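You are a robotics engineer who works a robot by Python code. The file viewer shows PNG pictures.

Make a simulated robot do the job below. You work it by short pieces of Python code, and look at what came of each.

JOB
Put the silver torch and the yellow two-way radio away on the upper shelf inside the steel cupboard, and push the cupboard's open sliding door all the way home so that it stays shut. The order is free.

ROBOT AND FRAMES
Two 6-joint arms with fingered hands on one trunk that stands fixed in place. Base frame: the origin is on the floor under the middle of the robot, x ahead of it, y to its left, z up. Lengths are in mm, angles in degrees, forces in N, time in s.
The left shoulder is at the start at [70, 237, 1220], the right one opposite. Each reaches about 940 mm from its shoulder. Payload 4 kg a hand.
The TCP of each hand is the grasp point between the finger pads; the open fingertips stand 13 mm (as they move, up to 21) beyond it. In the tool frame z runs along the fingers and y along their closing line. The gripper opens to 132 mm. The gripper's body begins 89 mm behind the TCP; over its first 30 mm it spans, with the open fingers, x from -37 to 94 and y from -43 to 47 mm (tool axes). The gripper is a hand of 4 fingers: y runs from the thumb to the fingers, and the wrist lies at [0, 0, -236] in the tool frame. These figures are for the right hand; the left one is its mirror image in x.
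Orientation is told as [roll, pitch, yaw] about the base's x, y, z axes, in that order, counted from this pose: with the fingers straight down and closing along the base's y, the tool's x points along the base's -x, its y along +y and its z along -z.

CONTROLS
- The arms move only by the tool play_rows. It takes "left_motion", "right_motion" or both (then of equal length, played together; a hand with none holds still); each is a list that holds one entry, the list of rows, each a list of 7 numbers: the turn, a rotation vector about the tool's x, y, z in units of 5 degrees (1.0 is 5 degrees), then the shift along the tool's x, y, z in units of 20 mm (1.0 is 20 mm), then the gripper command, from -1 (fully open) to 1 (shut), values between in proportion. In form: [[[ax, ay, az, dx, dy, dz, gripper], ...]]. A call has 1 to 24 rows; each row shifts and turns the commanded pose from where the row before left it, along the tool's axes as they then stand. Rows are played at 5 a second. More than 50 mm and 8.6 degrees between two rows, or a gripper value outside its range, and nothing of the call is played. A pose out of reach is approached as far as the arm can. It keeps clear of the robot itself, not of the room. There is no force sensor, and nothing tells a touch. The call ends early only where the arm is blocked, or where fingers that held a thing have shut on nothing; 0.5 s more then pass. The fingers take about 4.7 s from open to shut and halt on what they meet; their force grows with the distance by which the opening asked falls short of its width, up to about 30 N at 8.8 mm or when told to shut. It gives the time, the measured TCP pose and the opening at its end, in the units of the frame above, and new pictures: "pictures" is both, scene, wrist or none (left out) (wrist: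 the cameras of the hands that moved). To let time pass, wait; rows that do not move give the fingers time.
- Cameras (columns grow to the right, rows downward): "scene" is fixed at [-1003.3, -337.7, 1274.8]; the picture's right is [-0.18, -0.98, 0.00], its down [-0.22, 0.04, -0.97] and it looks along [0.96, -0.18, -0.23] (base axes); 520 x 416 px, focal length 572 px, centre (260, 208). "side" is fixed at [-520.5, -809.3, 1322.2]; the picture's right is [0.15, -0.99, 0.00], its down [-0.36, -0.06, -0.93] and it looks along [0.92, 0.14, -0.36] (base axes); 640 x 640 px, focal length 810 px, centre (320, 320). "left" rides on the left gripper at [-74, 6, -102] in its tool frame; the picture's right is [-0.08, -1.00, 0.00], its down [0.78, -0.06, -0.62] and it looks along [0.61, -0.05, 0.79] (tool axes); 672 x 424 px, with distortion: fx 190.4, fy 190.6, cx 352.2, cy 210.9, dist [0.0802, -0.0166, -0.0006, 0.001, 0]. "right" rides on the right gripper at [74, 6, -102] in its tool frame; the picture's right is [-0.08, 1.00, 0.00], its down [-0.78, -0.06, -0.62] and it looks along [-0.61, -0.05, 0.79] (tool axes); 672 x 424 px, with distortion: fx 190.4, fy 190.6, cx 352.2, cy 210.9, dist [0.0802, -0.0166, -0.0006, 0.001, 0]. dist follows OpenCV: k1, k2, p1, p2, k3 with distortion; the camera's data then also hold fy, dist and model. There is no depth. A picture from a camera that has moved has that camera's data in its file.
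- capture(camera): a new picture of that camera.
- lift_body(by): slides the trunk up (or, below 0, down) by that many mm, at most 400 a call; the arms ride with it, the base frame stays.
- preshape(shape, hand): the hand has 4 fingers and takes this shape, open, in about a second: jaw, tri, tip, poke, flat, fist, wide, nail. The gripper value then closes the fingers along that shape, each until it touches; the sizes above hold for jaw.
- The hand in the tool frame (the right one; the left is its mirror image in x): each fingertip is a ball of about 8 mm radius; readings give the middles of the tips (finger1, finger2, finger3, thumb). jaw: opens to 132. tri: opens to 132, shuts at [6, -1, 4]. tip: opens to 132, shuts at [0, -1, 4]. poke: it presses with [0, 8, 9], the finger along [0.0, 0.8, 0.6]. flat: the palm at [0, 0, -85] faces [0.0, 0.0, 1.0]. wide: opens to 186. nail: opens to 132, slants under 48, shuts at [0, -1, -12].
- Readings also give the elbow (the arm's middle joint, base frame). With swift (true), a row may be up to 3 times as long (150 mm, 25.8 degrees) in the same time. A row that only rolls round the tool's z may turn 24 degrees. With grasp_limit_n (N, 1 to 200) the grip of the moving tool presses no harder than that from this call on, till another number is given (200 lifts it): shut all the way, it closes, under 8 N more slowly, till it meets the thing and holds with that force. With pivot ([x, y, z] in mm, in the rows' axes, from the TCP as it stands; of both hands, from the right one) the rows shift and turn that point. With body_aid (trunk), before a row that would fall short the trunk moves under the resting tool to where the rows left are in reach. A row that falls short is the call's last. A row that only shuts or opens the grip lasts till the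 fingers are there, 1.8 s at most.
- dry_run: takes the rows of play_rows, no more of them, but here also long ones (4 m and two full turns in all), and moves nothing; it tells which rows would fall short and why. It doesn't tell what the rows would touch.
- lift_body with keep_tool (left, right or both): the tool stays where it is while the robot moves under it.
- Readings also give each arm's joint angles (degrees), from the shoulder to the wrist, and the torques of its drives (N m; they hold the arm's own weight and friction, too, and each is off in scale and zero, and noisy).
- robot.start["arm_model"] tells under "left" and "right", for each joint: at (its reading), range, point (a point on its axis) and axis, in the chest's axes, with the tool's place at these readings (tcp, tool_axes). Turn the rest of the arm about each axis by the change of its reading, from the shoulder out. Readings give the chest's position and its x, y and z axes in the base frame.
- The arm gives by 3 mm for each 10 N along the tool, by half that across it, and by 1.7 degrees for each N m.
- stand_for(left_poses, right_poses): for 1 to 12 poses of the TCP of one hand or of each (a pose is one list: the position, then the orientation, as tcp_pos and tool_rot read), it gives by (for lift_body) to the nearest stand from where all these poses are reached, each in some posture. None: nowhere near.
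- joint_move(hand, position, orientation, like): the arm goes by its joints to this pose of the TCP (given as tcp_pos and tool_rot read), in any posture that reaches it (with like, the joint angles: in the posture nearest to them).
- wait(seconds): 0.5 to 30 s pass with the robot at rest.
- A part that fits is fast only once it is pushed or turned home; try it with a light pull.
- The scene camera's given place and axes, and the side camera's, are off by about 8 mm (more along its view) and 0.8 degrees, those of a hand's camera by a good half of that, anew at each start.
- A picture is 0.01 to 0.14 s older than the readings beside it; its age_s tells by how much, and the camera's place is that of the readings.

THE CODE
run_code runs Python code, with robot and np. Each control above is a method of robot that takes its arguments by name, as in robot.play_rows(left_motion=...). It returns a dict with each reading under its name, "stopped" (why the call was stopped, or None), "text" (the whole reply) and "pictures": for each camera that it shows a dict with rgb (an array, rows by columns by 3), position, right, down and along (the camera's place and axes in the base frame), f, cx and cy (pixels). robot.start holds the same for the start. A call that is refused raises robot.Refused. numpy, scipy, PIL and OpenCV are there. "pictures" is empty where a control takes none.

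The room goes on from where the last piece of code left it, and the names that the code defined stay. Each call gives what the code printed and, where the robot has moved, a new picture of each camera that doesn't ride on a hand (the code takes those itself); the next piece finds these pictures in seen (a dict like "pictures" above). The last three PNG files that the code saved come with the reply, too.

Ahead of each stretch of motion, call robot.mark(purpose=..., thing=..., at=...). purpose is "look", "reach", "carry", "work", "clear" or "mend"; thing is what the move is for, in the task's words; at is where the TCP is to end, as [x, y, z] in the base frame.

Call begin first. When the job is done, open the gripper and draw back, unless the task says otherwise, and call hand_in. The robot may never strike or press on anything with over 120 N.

Request:
begin()

```text
The code runs in /workdir/runs/start0.
time_s: 0.0
left_tcp_pos: [434.8, 370.0, 1076.1]
left_tool_rot: [0.0, 0.0, 0.1]
left_grip_width: 131.8
left_shape: jaw
left_fingertips: [[-23.6, 74.3, 5.3], [0.6, 73.6, 4.3], [23.1, 74.1, 5.0], [0.3, -75.6, 3.6]]
left_joint angles: [-11.2, 140.4, 0.0, 121.0, 131.2, -56.2, 113.3]
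left_joint torques: [10.49, 9.39, 0.04, -5.29, -0.02, 0.0, -0.06]
left_elbow: [155.2, 464.5, 1484.3]
right_tcp_pos: [388.2, -528.8, 1173.0]
right_tool_rot: [0.0, -0.1, 0.1]
right_grip_width: 132.0
right_shape: jaw
right_fingertips: [[22.7, 73.6, 4.7], [-0.1, 74.3, 5.2], [-23.6, 73.8, 5.1], [0.0, -75.3, 3.8]]
right_joint angles: [25.7, 96.3, 0.0, 106.1, -76.5, 112.9, 107.4]
right_joint torques: [8.25, 17.77, -0.1, -0.43, 0.01, -0.05, 0.09]
right_elbow: [83.8, -594.1, 1268.2]
trunk travel left (down, up): [-703.0, 237.0]
chest position: [0.1, 0.5, 1219.9]
chest axes: [[1.0, -0.0003, -0.0003], [0.0003, 1.0, 0.0], [0.0003, 0.0, 1.0]]
at 0 s; pictures: scene, side
```

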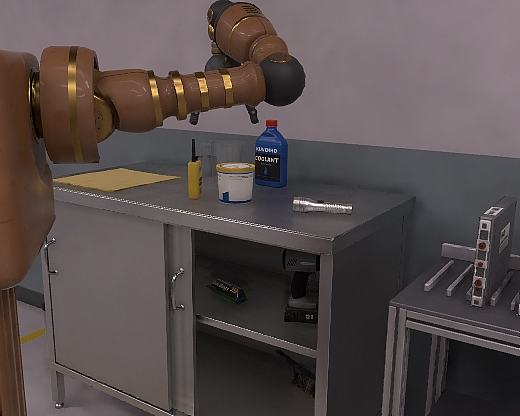

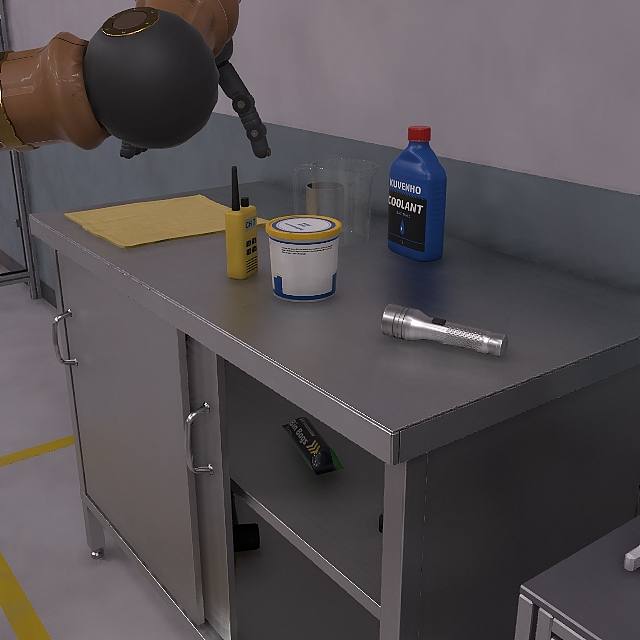

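```python
import numpy as np, cv2
from PIL import Image
print(robot.start.keys())
print(robot.start['arm_model'])
P0={}
for c in ['scene','side','left','right']:
    r=robot.capture(camera=c)
    P0[c]=r['pictures'][c]
    print(c,{k:v for k,v in P0[c].items() if k!='rgb'})
def save(p,name,s=2,crop=None,gam=1.0):
    im=p['rgb'] if isinstance(p,dict) else p
    im=np.asarray(im)
    if crop: im=im[crop[1]:crop[3],crop[0]:crop[2]]
    im=(255*(im/255.)**gam).astype(np.uint8)
    im=cv2.resize(im,None,fx=s,fy=s,interpolation=cv2.INTER_CUBIC)
    Image.fromarray(im).save(name)
save(P0['scene'],'scene.png',3,gam=.7);save(P0['left'],'left.png',2,gam=.8);save(P0['right'],'right.png',2,gam=.8)
```

```text
dict_keys(['stopped', 'text', 'time_s', 'left_tcp_pos', 'left_tool_rot', 'left_grip_width', 'left_shape', 'left_fingertips', 'left_joint angles', 'left_joint torques', 'left_elbow', 'right_tcp_pos', 'right_tool_rot', 'right_grip_width', 'right_shape', 'right_fingertips', 'right_joint angles', 'right_joint torques', 'right_elbow', 'trunk travel left (down, up)', 'chest position', 'chest axes', 'pictures', 'arm_model'])
{'left': {'at': [-11.23, 140.4, 0.0, 121.05, 131.18, -56.17, 113.31], 'range': [[-66.0, 170.0], [-23.0, 147.0], [0.0, 0.0], [2.0, 144.0], [-164.0, 164.0], [-115.0, 115.0], [-172.0, 172.0]], 'point': [[69.7, 163.8, 0.3], [69.7, 236.8, 0.3], [85.8, 305.3, 81.5], [154.1, 465.2, 265.0], [257.3, 446.4, 221.3], [434.6, 370.0, 92.1], [434.6, 370.0, 37.1]], 'axis': [[0.0, -1.0, 0.0], [0.9809, 0.0, -0.1946], [0.0, 0.0, 0.0], [-0.124, 0.7705, -0.6253], [-0.7631, 0.3288, 0.5565], [-0.3958, -0.9183, -0.0002], [-0.0004, 0.0, 1.0]], 'slides': [False, False, False, False, False, False, False], 'tcp': [434.7, 370.0, -144.3], 'tool_axes': [[-1.0, 0.0001, -0.0004], [0.0001, 1.0,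 0.0], [0.0004, 0.0, -1.0]]}, 'right': {'at': [25.68, 96.28, 0.0, 106.09, -76.52, 112.87, 107.39], 'range': [[-66.0, 170.0], [-23.0, 147.0], [0.0, 0.0], [2.0, 144.0], [-164.0, 164.0], [-115.0, 115.0], [-172.0, 172.0]], 'point': [[69.7, -163.7, 0.3], [69.7, -236.7, 0.3], [64.6, -343.6, 10.9], [80.9, -592.9, 49.2], [183.3, -592.7, 98.5], [387.5, -528.7, 188.9], [387.5, -528.7, 133.9]], 'axis': [[0.0, -1.0, 0.0], [-0.9011, 0.0, -0.4336], [0.0, 0.0, 0.0], [-0.431, 0.1095, 0.8957], [0.879, 0.2754, 0.3893], [-0.2989, 0.9543, -0.0003], [0.0007, -0.0001, -1.0]], 'slides': [False, False, False, False, False, False, False], 'tcp': [387.7, -528.7, -47.5], 'tool_axes': [[-1.0, -0.0001, -0.0007], [-0.0001, 1.0, -0.0001], [0.0007, -0.0001, -1.0]]}}
scene {'position': array([-1003.3,  -337.7,  1274.8]), 'right': array([-0.1844, -0.9828,  0.    ]), 'down': array([-0.2218,  0.0416, -0.9742]), 'along': array([ 0.9575, -0.1797, -0.2257]), 'f': 571.5, 'cx': 260.0, 'cy': 208.0, 'age_s': 0.034}
side {'position': array([-520.5, -809.3, 1322.2]), 'right': array([ 0.1534, -0.9882,  0.    ]), 'down': array([-0.3567, -0.0554, -0.9326]), 'along': array([ 0.9215,  0.1431, -0.3609]), 'f': 809.9, 'cx': 320.0, 'cy': 320.0, 'age_s': 0.046}
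left {'position': array([ 510.1,  375. , 1175.6]), 'right': array([ 7.72e-02, -9.97e-01, -5.00e-04]), 'down': array([-0.785 , -0.0611,  0.6164]), 'along': array([-0.6146, -0.0472, -0.7875]), 'f': 190.4, 'cx': 352.2, 'cy': 210.9, 'fy': 190.6, 'dist': array([ 0.0802, -0.0166, -0.0006,  0.001 ,  0.    ]), 'model': 'radial', 'age_s': 0.049}
right {'position': array([ 313.1, -523.5, 1273. ]), 'right': array([ 7.75e-02,  9.97e-01, -5.00e-04]), 'down': array([ 0.7846, -0.0607,  0.617 ]), 'along': array([ 0.6151, -0.0483, -0.7869]), 'f': 190.4, 'cx': 352.2, 'cy': 210.9, 'fy': 190.6, 'dist': array([ 0.0802, -0.0166, -0.0006,  0.001 ,  0.    ]), 'model': 'radial', 'age_s': 0.027}
at 0 s; pictures: scene.png, left.png, right.png
```

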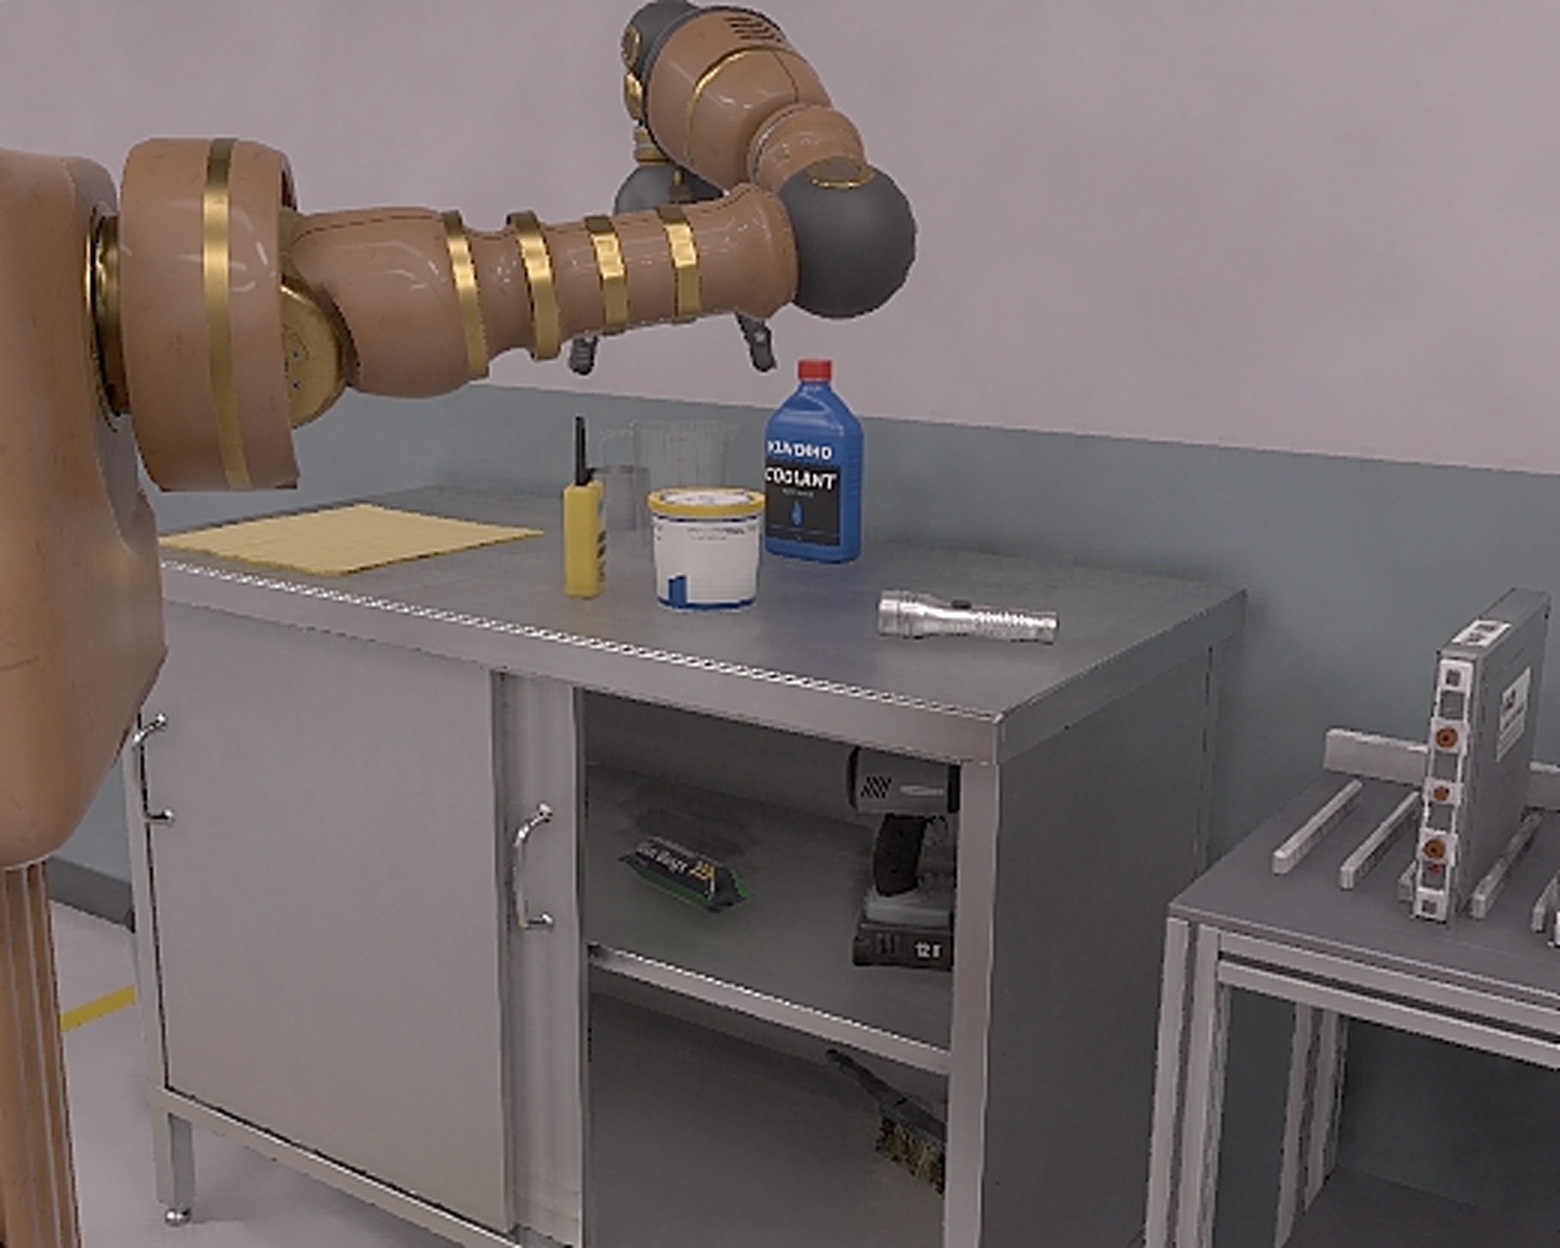

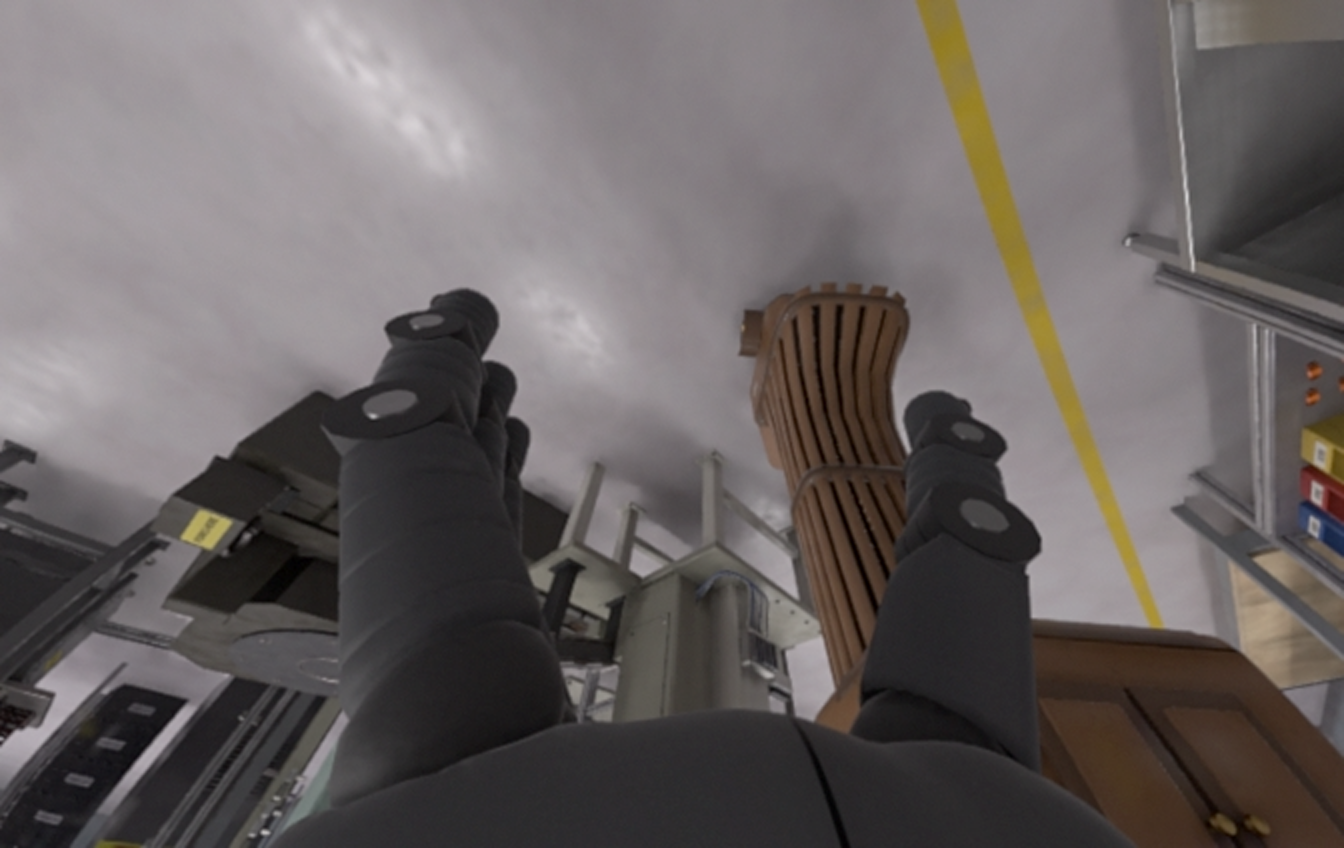

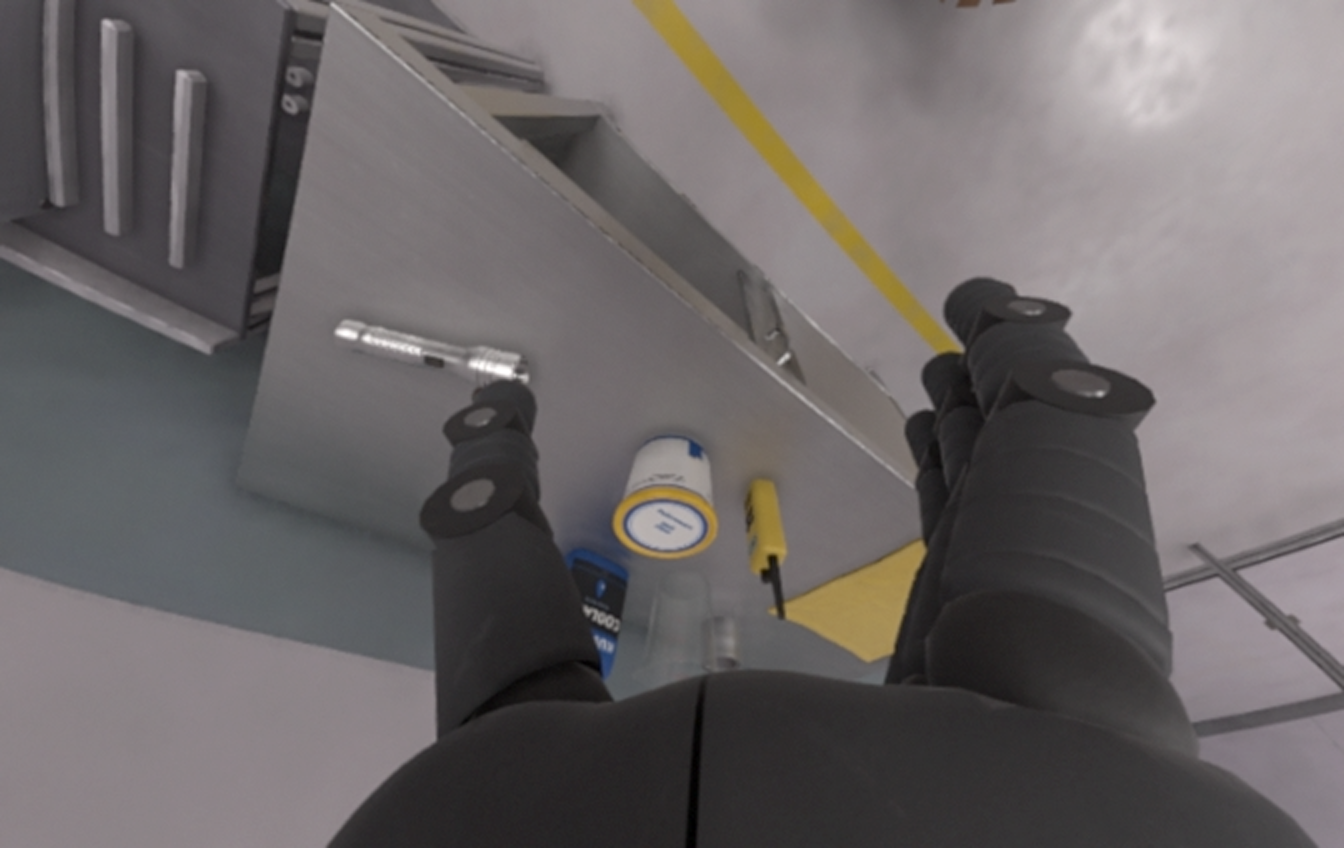

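```python
save(P0['side'],'side_a.png',4,crop=(180,100,540,400),gam=.8)
save(P0['side'],'side_b.png',4,crop=(150,310,480,640),gam=.55)
save(P0['right'],'right_a.png',4,crop=(100,0,480,350),gam=.8)
```

```text
at 0 s; pictures: side_a.png, side_b.png, right_a.png
```

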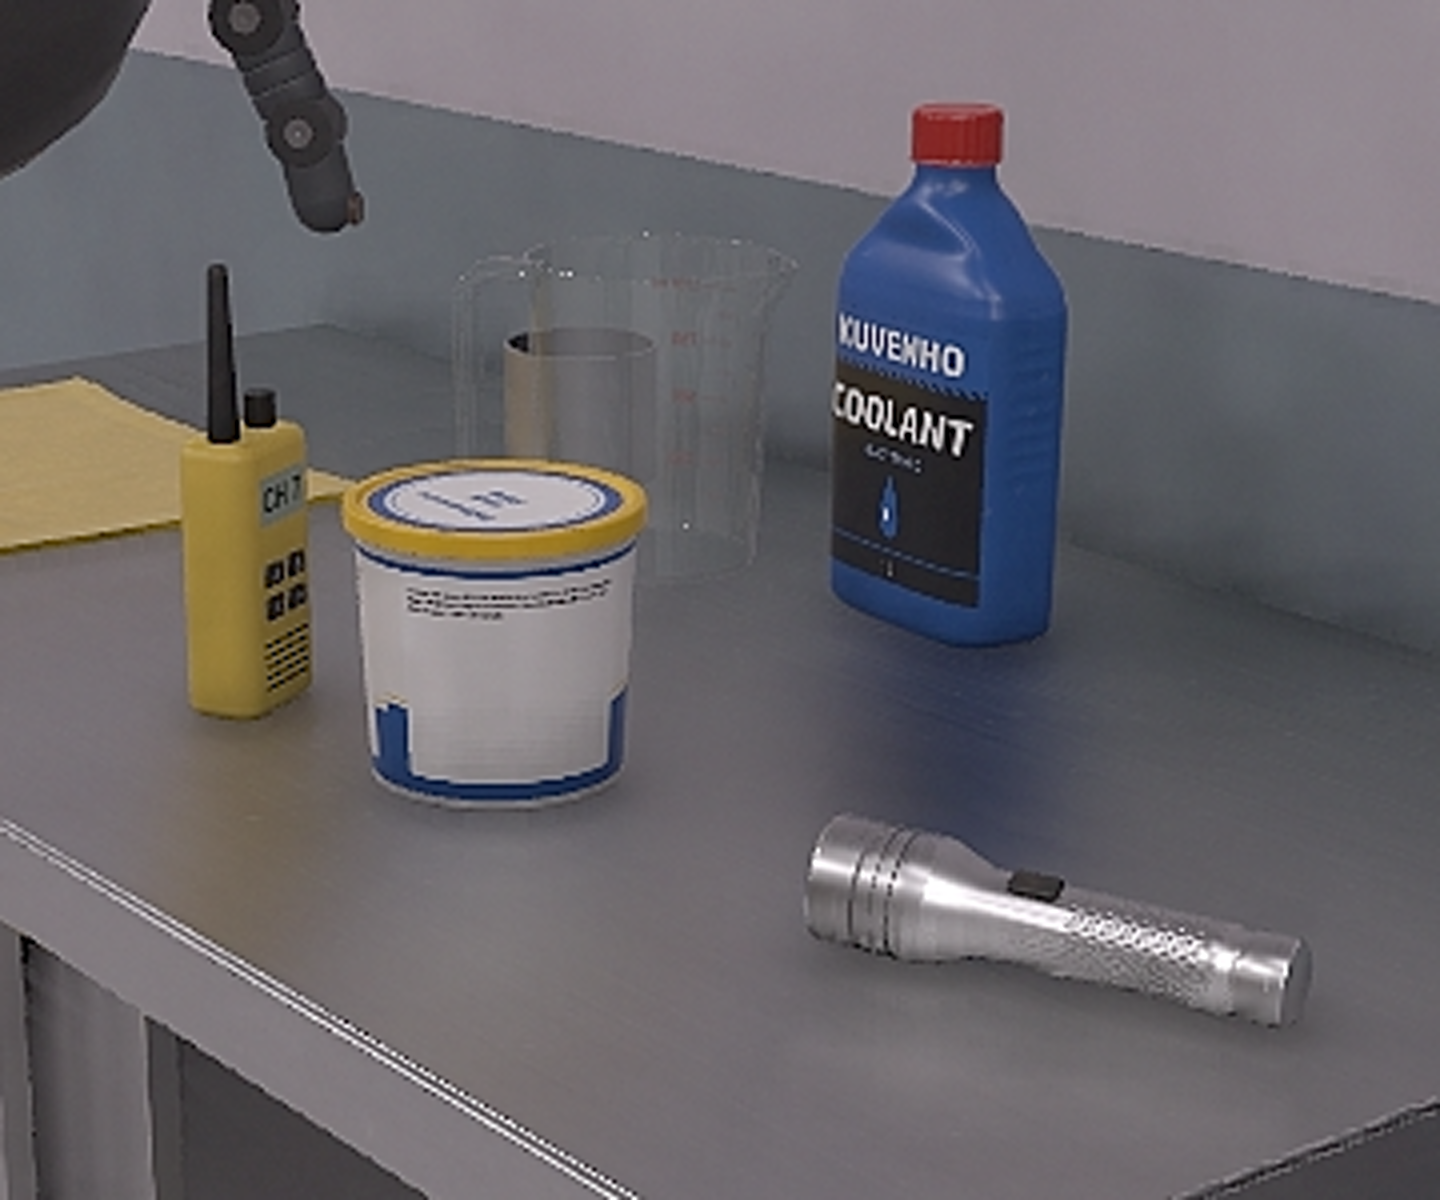

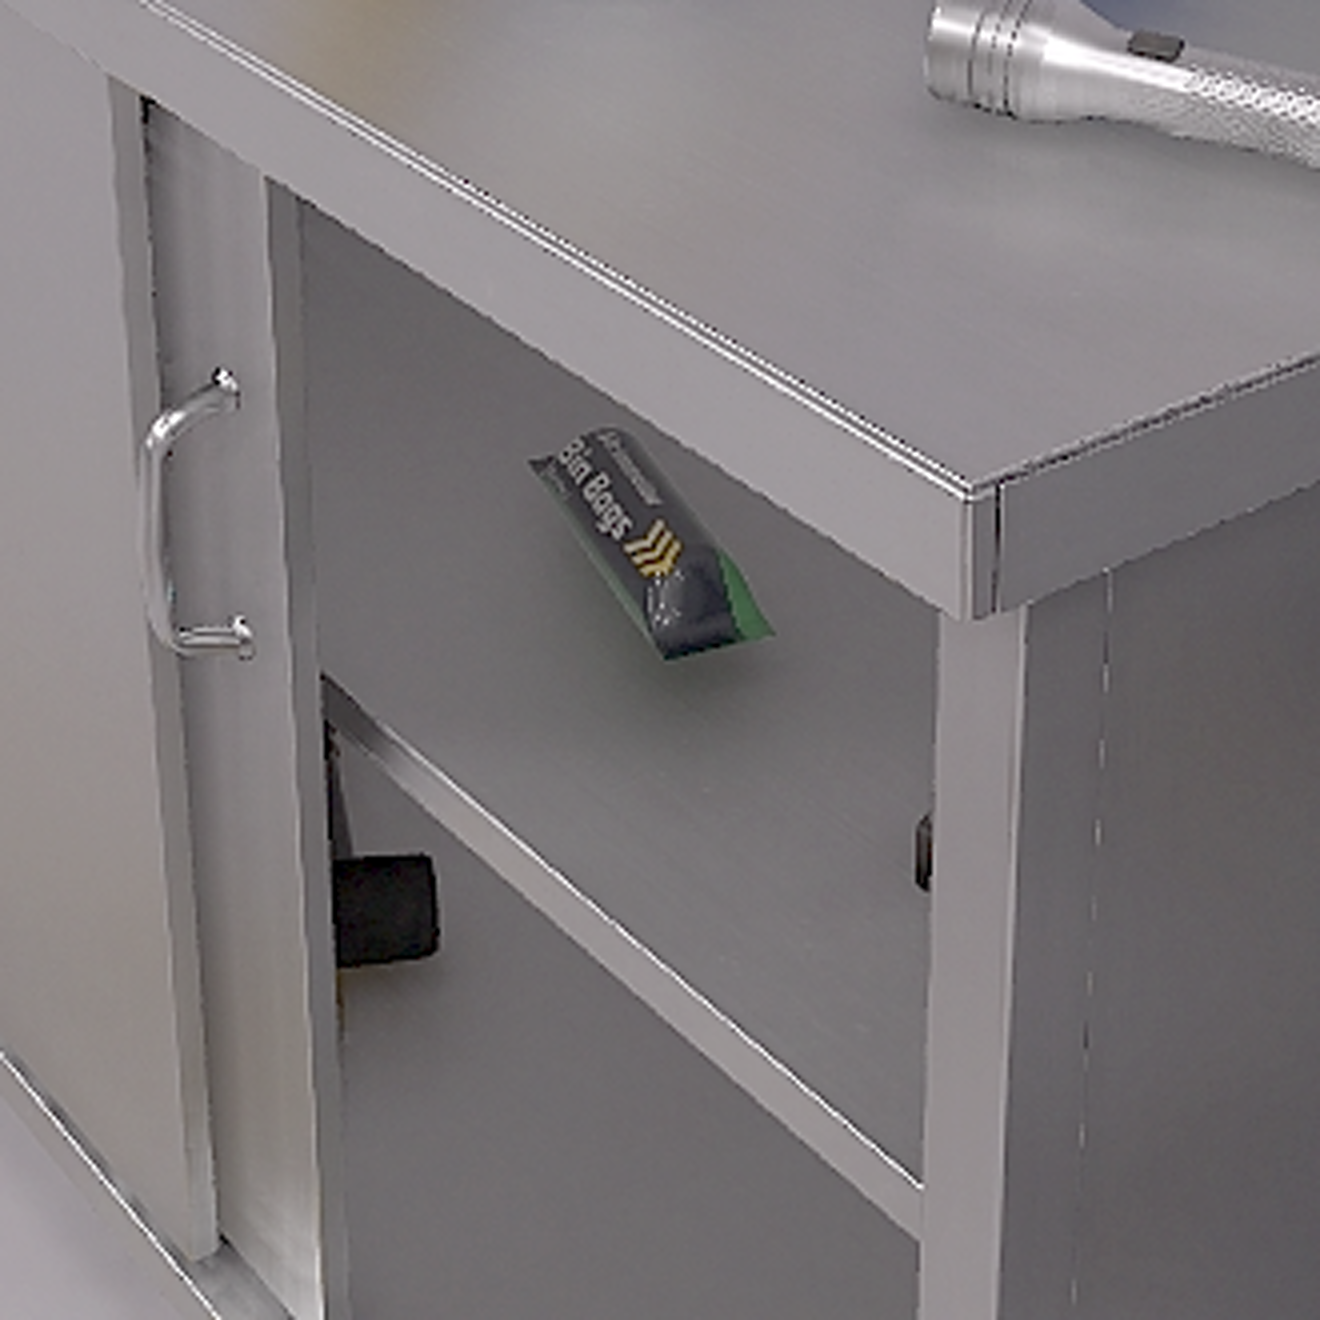

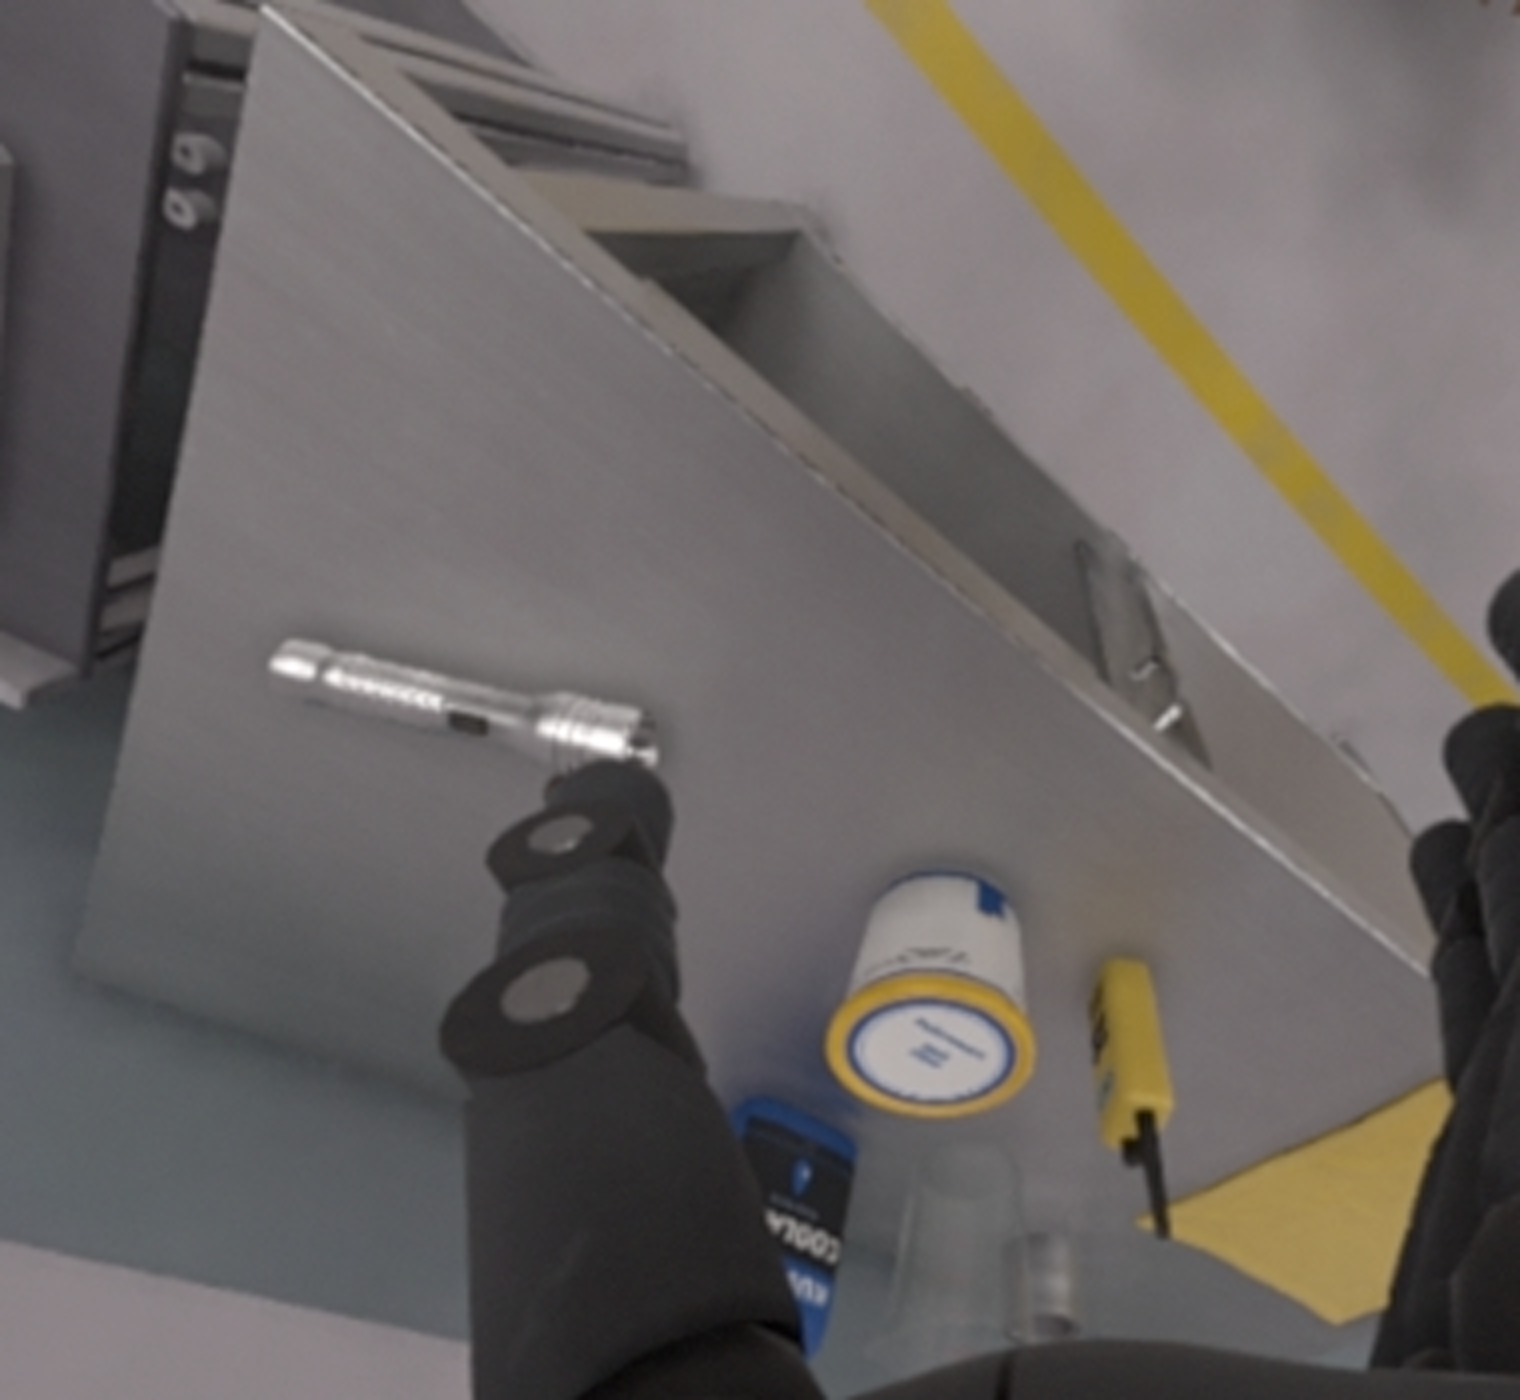

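```python
save(P0['scene'],'sc_a.png',6,crop=(170,100,425,270),gam=.8)
save(P0['scene'],'sc_b.png',7,crop=(150,215,350,416),gam=.55)
save(P0['side'],'side_c.png',3,crop=(0,100,320,600),gam=.7)
```

```text
at 0 s; pictures: sc_a.png, sc_b.png, side_c.png
```

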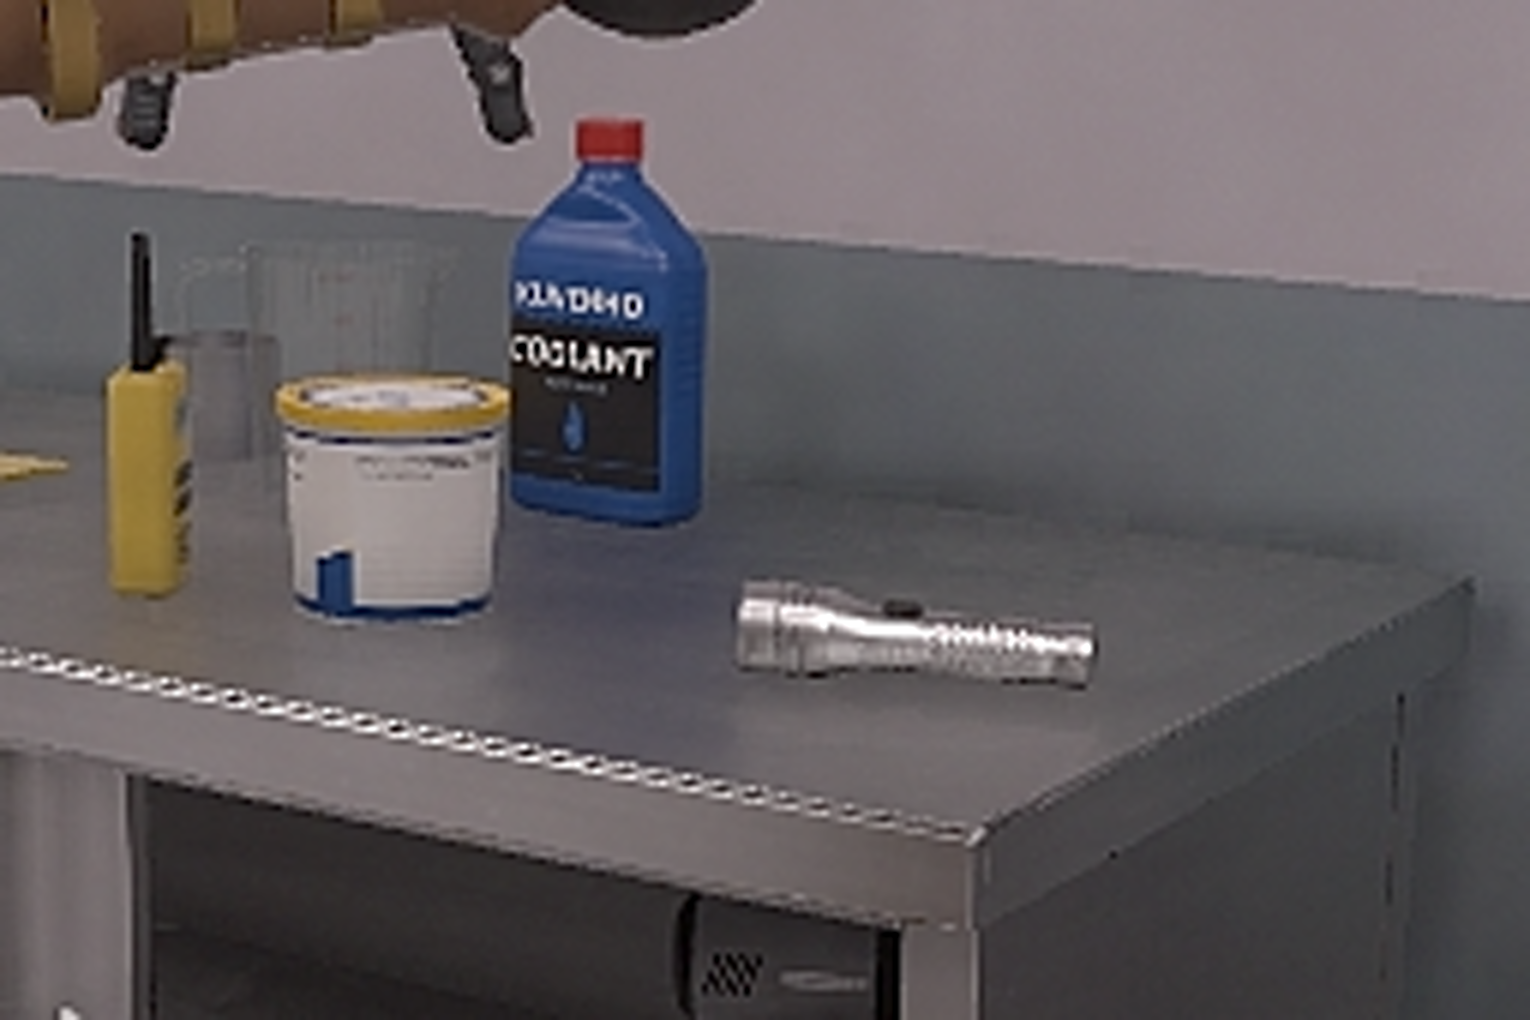

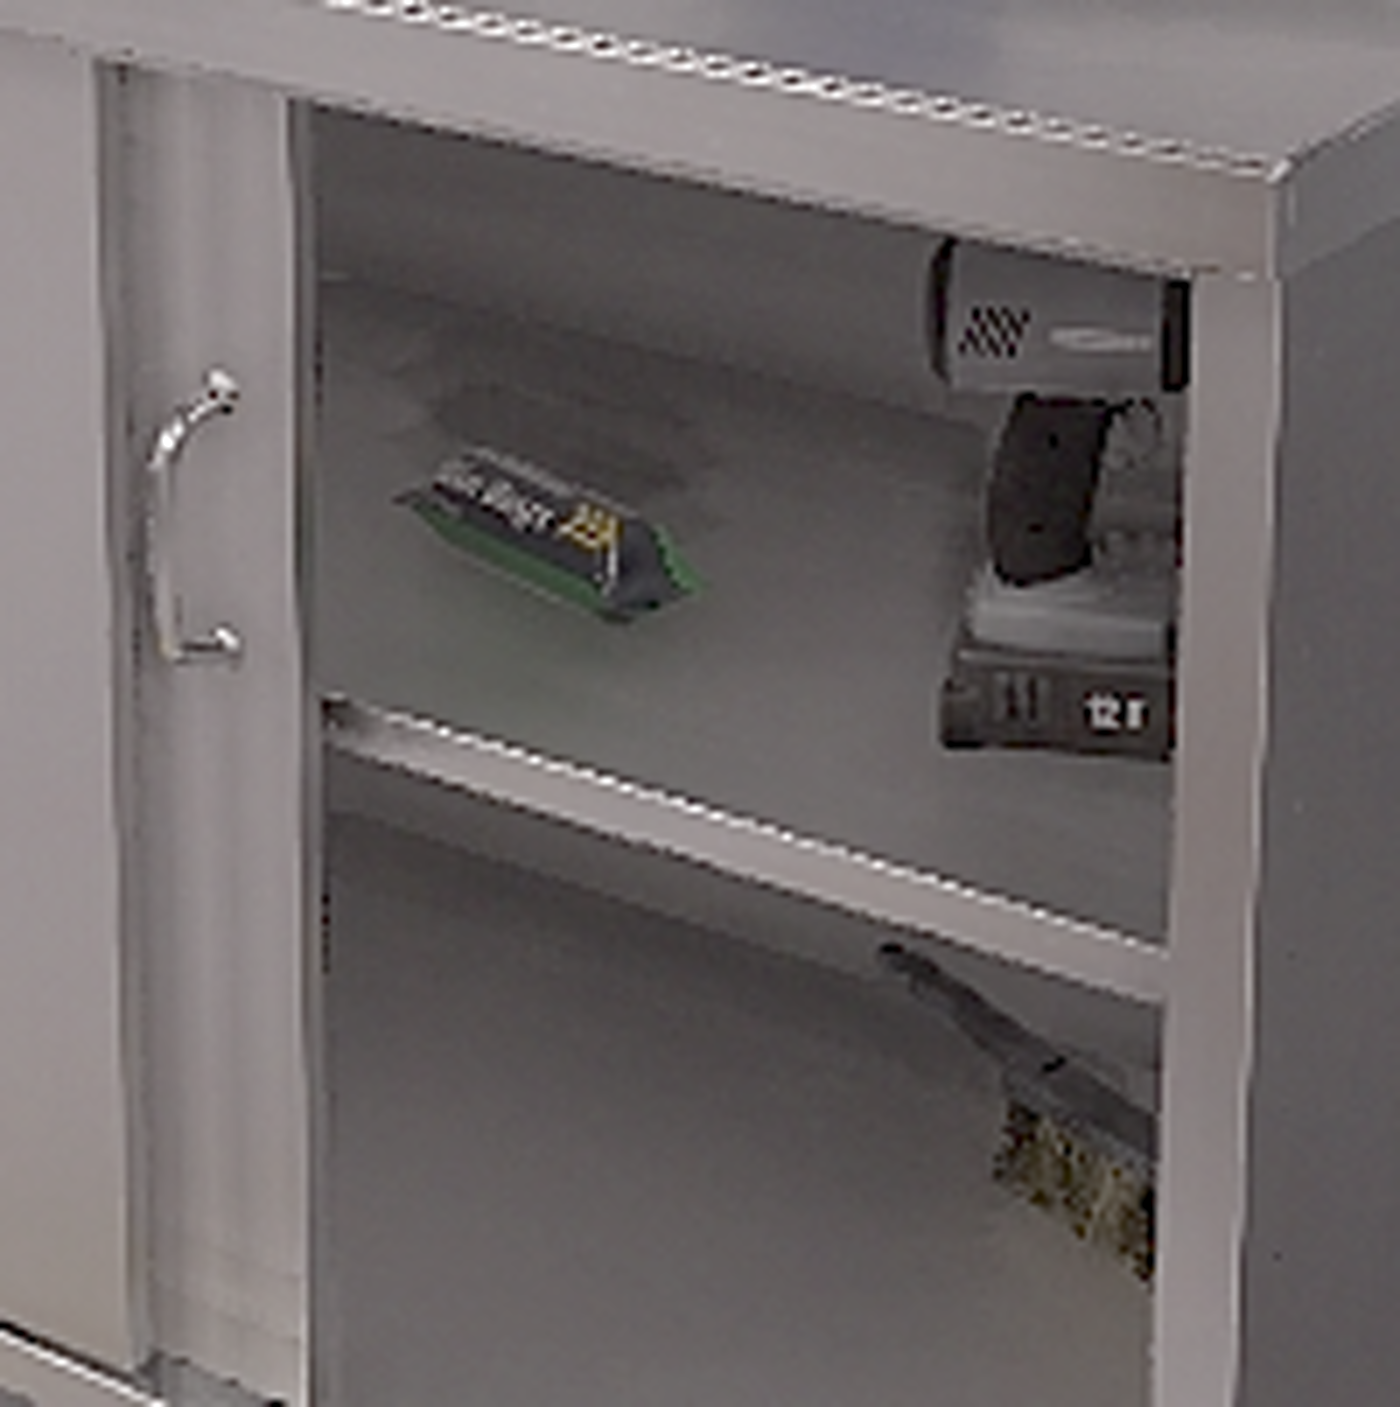

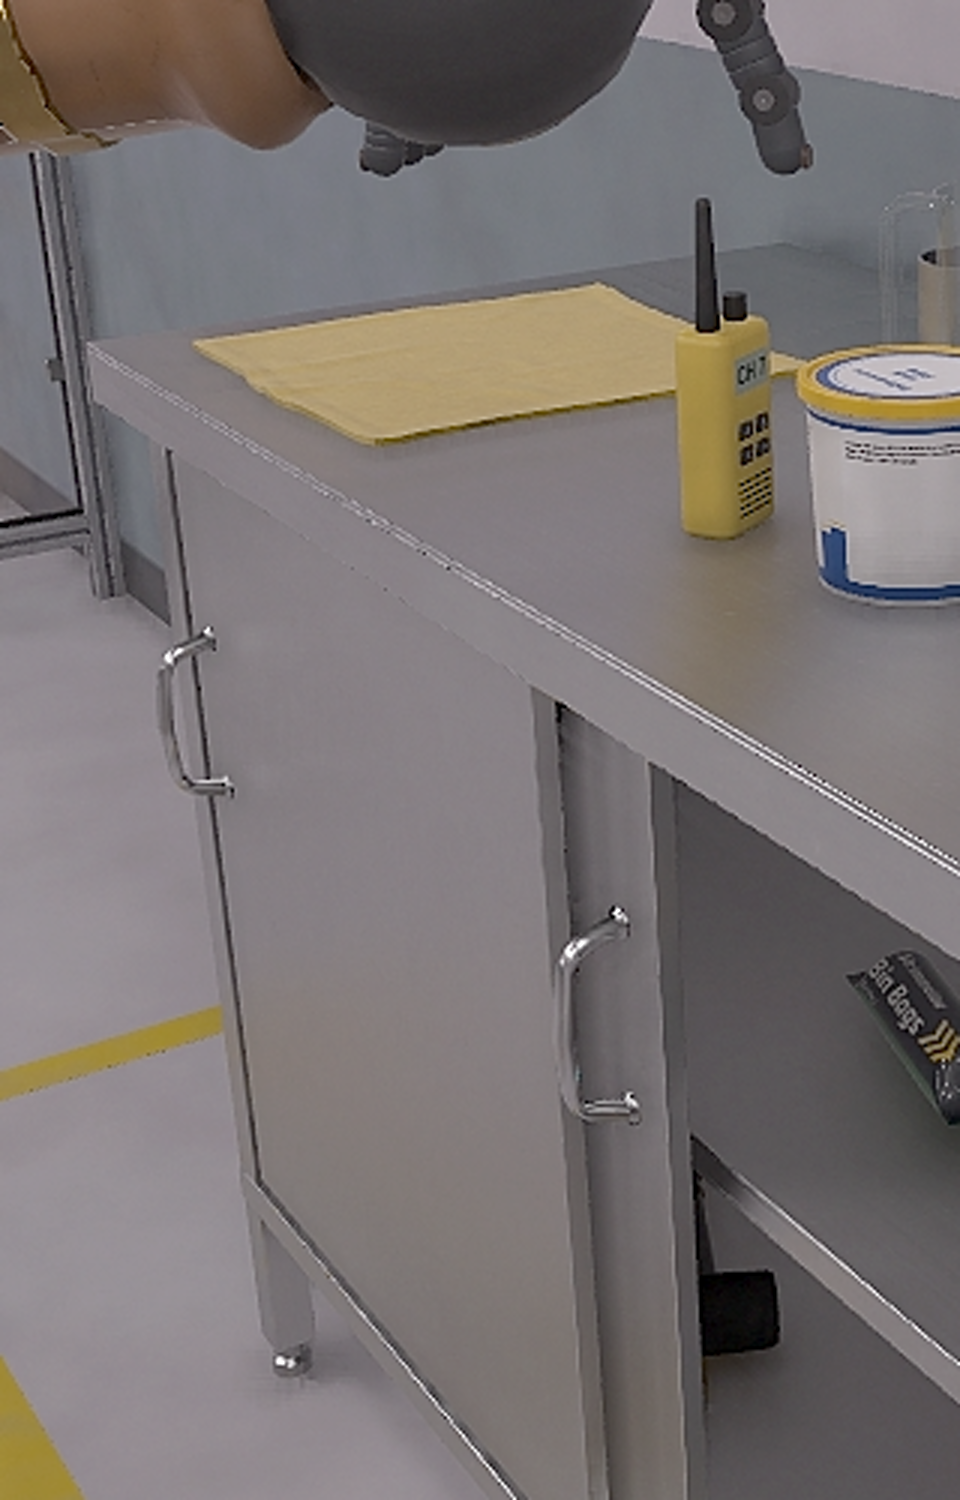

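```python
from scipy.spatial.transform import Rotation as Rot
from scipy.optimize import least_squares
np.set_printoptions(precision=1,suppress=True,linewidth=150)
def camR(p): 
    M=np.array([p['right'],p['down'],p['along']]).T
    u,s,vt=np.linalg.svd(M); return u@vt
def proj(p,X):
    X=np.atleast_2d(X).astype(float)
    Xc=(X-p['position'])@camR(p)
    x=Xc[:,0]/Xc[:,2];y=Xc[:,1]/Xc[:,2]
    if 'dist' in p:
        k1,k2,p1,p2,k3=p['dist'];r2=x*x+y*y;k=1+k1*r2+k2*r2*r2+k3*r2**3
        x,y=x*k+2*p1*x*y+p2*(r2+2*x*x),y*k+p1*(r2+2*y*y)+2*p2*x*y
    return np.c_[p['f']*x+p['cx'],p.get('fy',p['f'])*y+p['cy']]
def ray(p,uv):
    x=(uv[0]-p['cx'])/p['f'];y=(uv[1]-p['cy'])/p.get('fy',p['f'])
    if 'dist' in p:
        k1,k2,p1,p2,k3=p['dist'];x0,y0=x,y
        for i in range(50):
            r2=x*x+y*y;k=1+k1*r2+k2*r2*r2
            x,y=(x0-2*p1*x*y-p2*(r2+2*x*x))/k,(y0-p1*(r2+2*y*y)-2*p2*x*y)/k
    d=camR(p)@np.array([x,y,1]);return d/np.linalg.norm(d)
def onplane(p,uv,n,c):
    d=ray(p,uv);n=np.array(n,float);t=(c-n@p['position'])/(n@d);return p['position']+t*d
def adj(p,v):
    q=dict(p);R=Rot.from_rotvec(np.radians(v[3:])).as_matrix()@camR(p)
    q['position']=p['position']+v[:3];q['right'],q['down'],q['along']=R.T;return q
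def Z(x0,y0,s): return lambda U,V:(x0+U/s,y0+V/s)
sca=Z(170,100,6);scb=Z(150,215,7);sc3=Z(0,0,3);sa=Z(180,100,4);sb=Z(150,310,4);s_c=Z(0,100,3);ra=Z(100,0,4)
obs={
'cFR':dict(scene=sca(978,838),side=sb(970,494),right=ra(263,7)),
'cBR':dict(scene=sca(1472,580),right=ra(76,968)),
'anttip':dict(scene=sca(141,235),side=sa(217,266),right=ra(1163,1237)),
'antbase':dict(scene=sca(145,368),side=sa(224,438),right=ra(1146,1114)),
'button':dict(scene=sca(903,606),side=sa(1035,881),right=ra(468,722)),
'lid':dict(scene=sca(396,395),side=sa(496,497),right=ra(930,1047)),
'hT':dict(scene=scb(221,388),side=sb(226,388)),
'hB':dict(scene=scb(226,642),side=sb(241,637),right=ra(1133,677)),
'clothR':dict(scene=sca(68,464),right=ra(1137,1222)),
'clothN':dict(scene=sc3(335,574),side=s_c(372,442)),
'clothF':dict(scene=sc3(362,504),side=s_c(600,285),right=ra(1338,1325)),
'cap':dict(scene=sca(610,122),side=sa(957,110)),
'thumb':dict(scene=sca(507,122),side=sa(325,203)),
'h2T':dict(scene=sc3(160,721),side=s_c(209,638)),
'h2B':dict(scene=sc3(167,815),side=s_c(228,787)),
'foot':dict(scene=sc3(177,1216),side=s_c(289,1363)),
'bagL':dict(scene=scb(394,500),side=sb(528,460)),
'bagF':dict(scene=scb(617,617),side=sb(668,659)),
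'bagR':dict(scene=scb(708,585),side=sb(776,635)),
}
def tri(cams,o):
    A=np.zeros((3,3));b=np.zeros(3)
    for c,uv in o.items():
        d=ray(cams[c],uv);M=np.eye(3)-np.outer(d,d);A+=M;b+=M@cams[c]['position']
    return np.linalg.solve(A,b)
names=list(obs);X0=np.array([tri(P0,obs[n]) for n in names])
cn=['scene','side','right']
def res(v):
    cams={c:adj(P0[c],v[6*i:6*i+6]) for i,c in enumerate(cn)}
    X=v[18:].reshape(-1,3);r=[]
    for n,x in zip(names,X):
        for c,uv in obs[n].items(): r+=list((proj(cams[c],x)[0]-uv)/0.6)
    for i,s in enumerate([1,1,.6]): r+=list(v[6*i:6*i+3]/(6*s))+list(v[6*i+3:6*i+6]/(.5*s))
    r+=list((X[names.index('thumb')]-[388.3,-604.3,1169.2])/1.5)
    zt=X[0,2]
    r+=[(X[1,2]-zt)/1,(X[8,2]-zt-2)/2,(X[9,2]-zt-2)/2,(X[10,2]-zt-2)/2,(X[names.index('foot'),2]-10)/6]
    return np.array(r)
s=least_squares(res,np.r_[np.zeros(18),X0.ravel()],loss='soft_l1')
print(s.cost,np.round(s.x[:18].reshape(3,6),2))
C={c:adj(P0[c],s.x[6*i:6*i+6]) for i,c in enumerate(cn)};camadj={c:s.x[6*i:6*i+6] for i,c in enumerate(cn)}
PT=dict(zip(names,s.x[18:].reshape(-1,3)))
for n,x0 in zip(names,X0): print(n,x0,PT[n],[ (proj(C[c],PT[n])[0]-uv) for c,uv in obs[n].items()])
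```

```text
12.949173105197227 [[-1.9 -2.   8.2 -0.7  0.4 -0.6]
 [10.  -1.1 -2.1  0.2  0.1 -0. ]
 [-0.  -4.5  7.4 -0.2  0.3 -0.1]]
cFR [ 250.8 -760.1  894.1] [ 244.7 -769.1  899.7] [array([-0.4, -0.8]), array([ 0.2, -0. ]), array([ 0. , -0.1])]
cBR [  655.9 -1154.6   902.7] [  665.7 -1187.6   899.9] [array([0.2, 0.1]), array([ 0.1, -0. ])]
anttip [ 744.9 -469.1 1081. ] [ 729.  -481.  1085.2] [array([ 0. , -0.2]), array([ 0.2, -0. ]), array([ 0.3, -0.1])]
antbase [ 735.5 -469.6 1014.1] [ 725.7 -481.3 1017.2] [array([-0.2,  0.1]), array([-0.1, -0.1]), array([-0.3,  0. ])]
button [ 486.5 -800.6  935.5] [ 482.5 -810.8  938.5] [array([ 0.1, -0.1]), array([-0.1,  0.2]), array([-0.1,  0.2])]
lid [ 667.1 -591.3 1010. ] [ 662.9 -602.  1012.4] [array([ 0.4, -0.2]), array([-0.4,  0.5]), array([-0.2,  0.7])]
hT [ 707.8 -413.5  673.7] [ 659.8 -433.6  693.4] [array([-0. , -0.1]), array([0. , 0.1])]
hB [ 667.3 -421.   569.1] [ 659.4 -433.8  573.6] [array([0. , 0.3]), array([ 0.1, -0.2]), array([ 0.2, -0.2])]
clothR [1086.6 -446.5  905.6] [1089.8 -464.   902.1] [array([0.1, 0.3]), array([0.1, 0.1])]
clothN [ 921.7 -198.4  892.7] [ 871.6 -225.   902.1] [array([-0.1, -0.2]), array([0.1, 0.2])]
clothF [1368.8 -212.9  895.6] [1326.2 -235.3  902.5] [array([-0.4,  0.2]), array([ 0.1, -0.1]), array([-0.2, -0.2])]
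cap [1001.1 -756.6 1117.8] [ 908.4 -761.2 1125.8] [array([0., 0.]), array([-0., -0.])]
thumb [ 424.7 -591.9 1164. ] [ 388.1 -603.5 1168.5] [array([0.1, 0.1]), array([ 0.1, -0.2])]
h2T [1119.    32.5  674.7] [1060.6   -3.8  689.8] [array([-0., -0.]), array([0., 0.])]
h2B [1119.6   32.6  551.4] [1060.1   -4.4  570.3] [array([0.1, 0.3]), array([-0.1, -0.2])]
foot [1173.1   69.5  -35.9] [1102.4   26.6    8.5] [array([-0.1, -0.4]), array([0. , 0.2])]
bagL [ 902.8 -506.9  541.1] [ 834.2 -525.4  572. ] [array([-0.3, -0.8]), array([0.1, 0.3])]
bagF [ 752.1 -600.5  529.8] [ 692.9 -615.2  558.6] [array([0.3, 0.5]), array([-0.1, -0.2])]
bagR [ 772.4 -647.8  534.5] [ 708.9 -660.5  564.9] [array([0.3, 0.5]), array([-0.1, -0.2])]
at 0 s; pictures: none, as the robot has not moved
```

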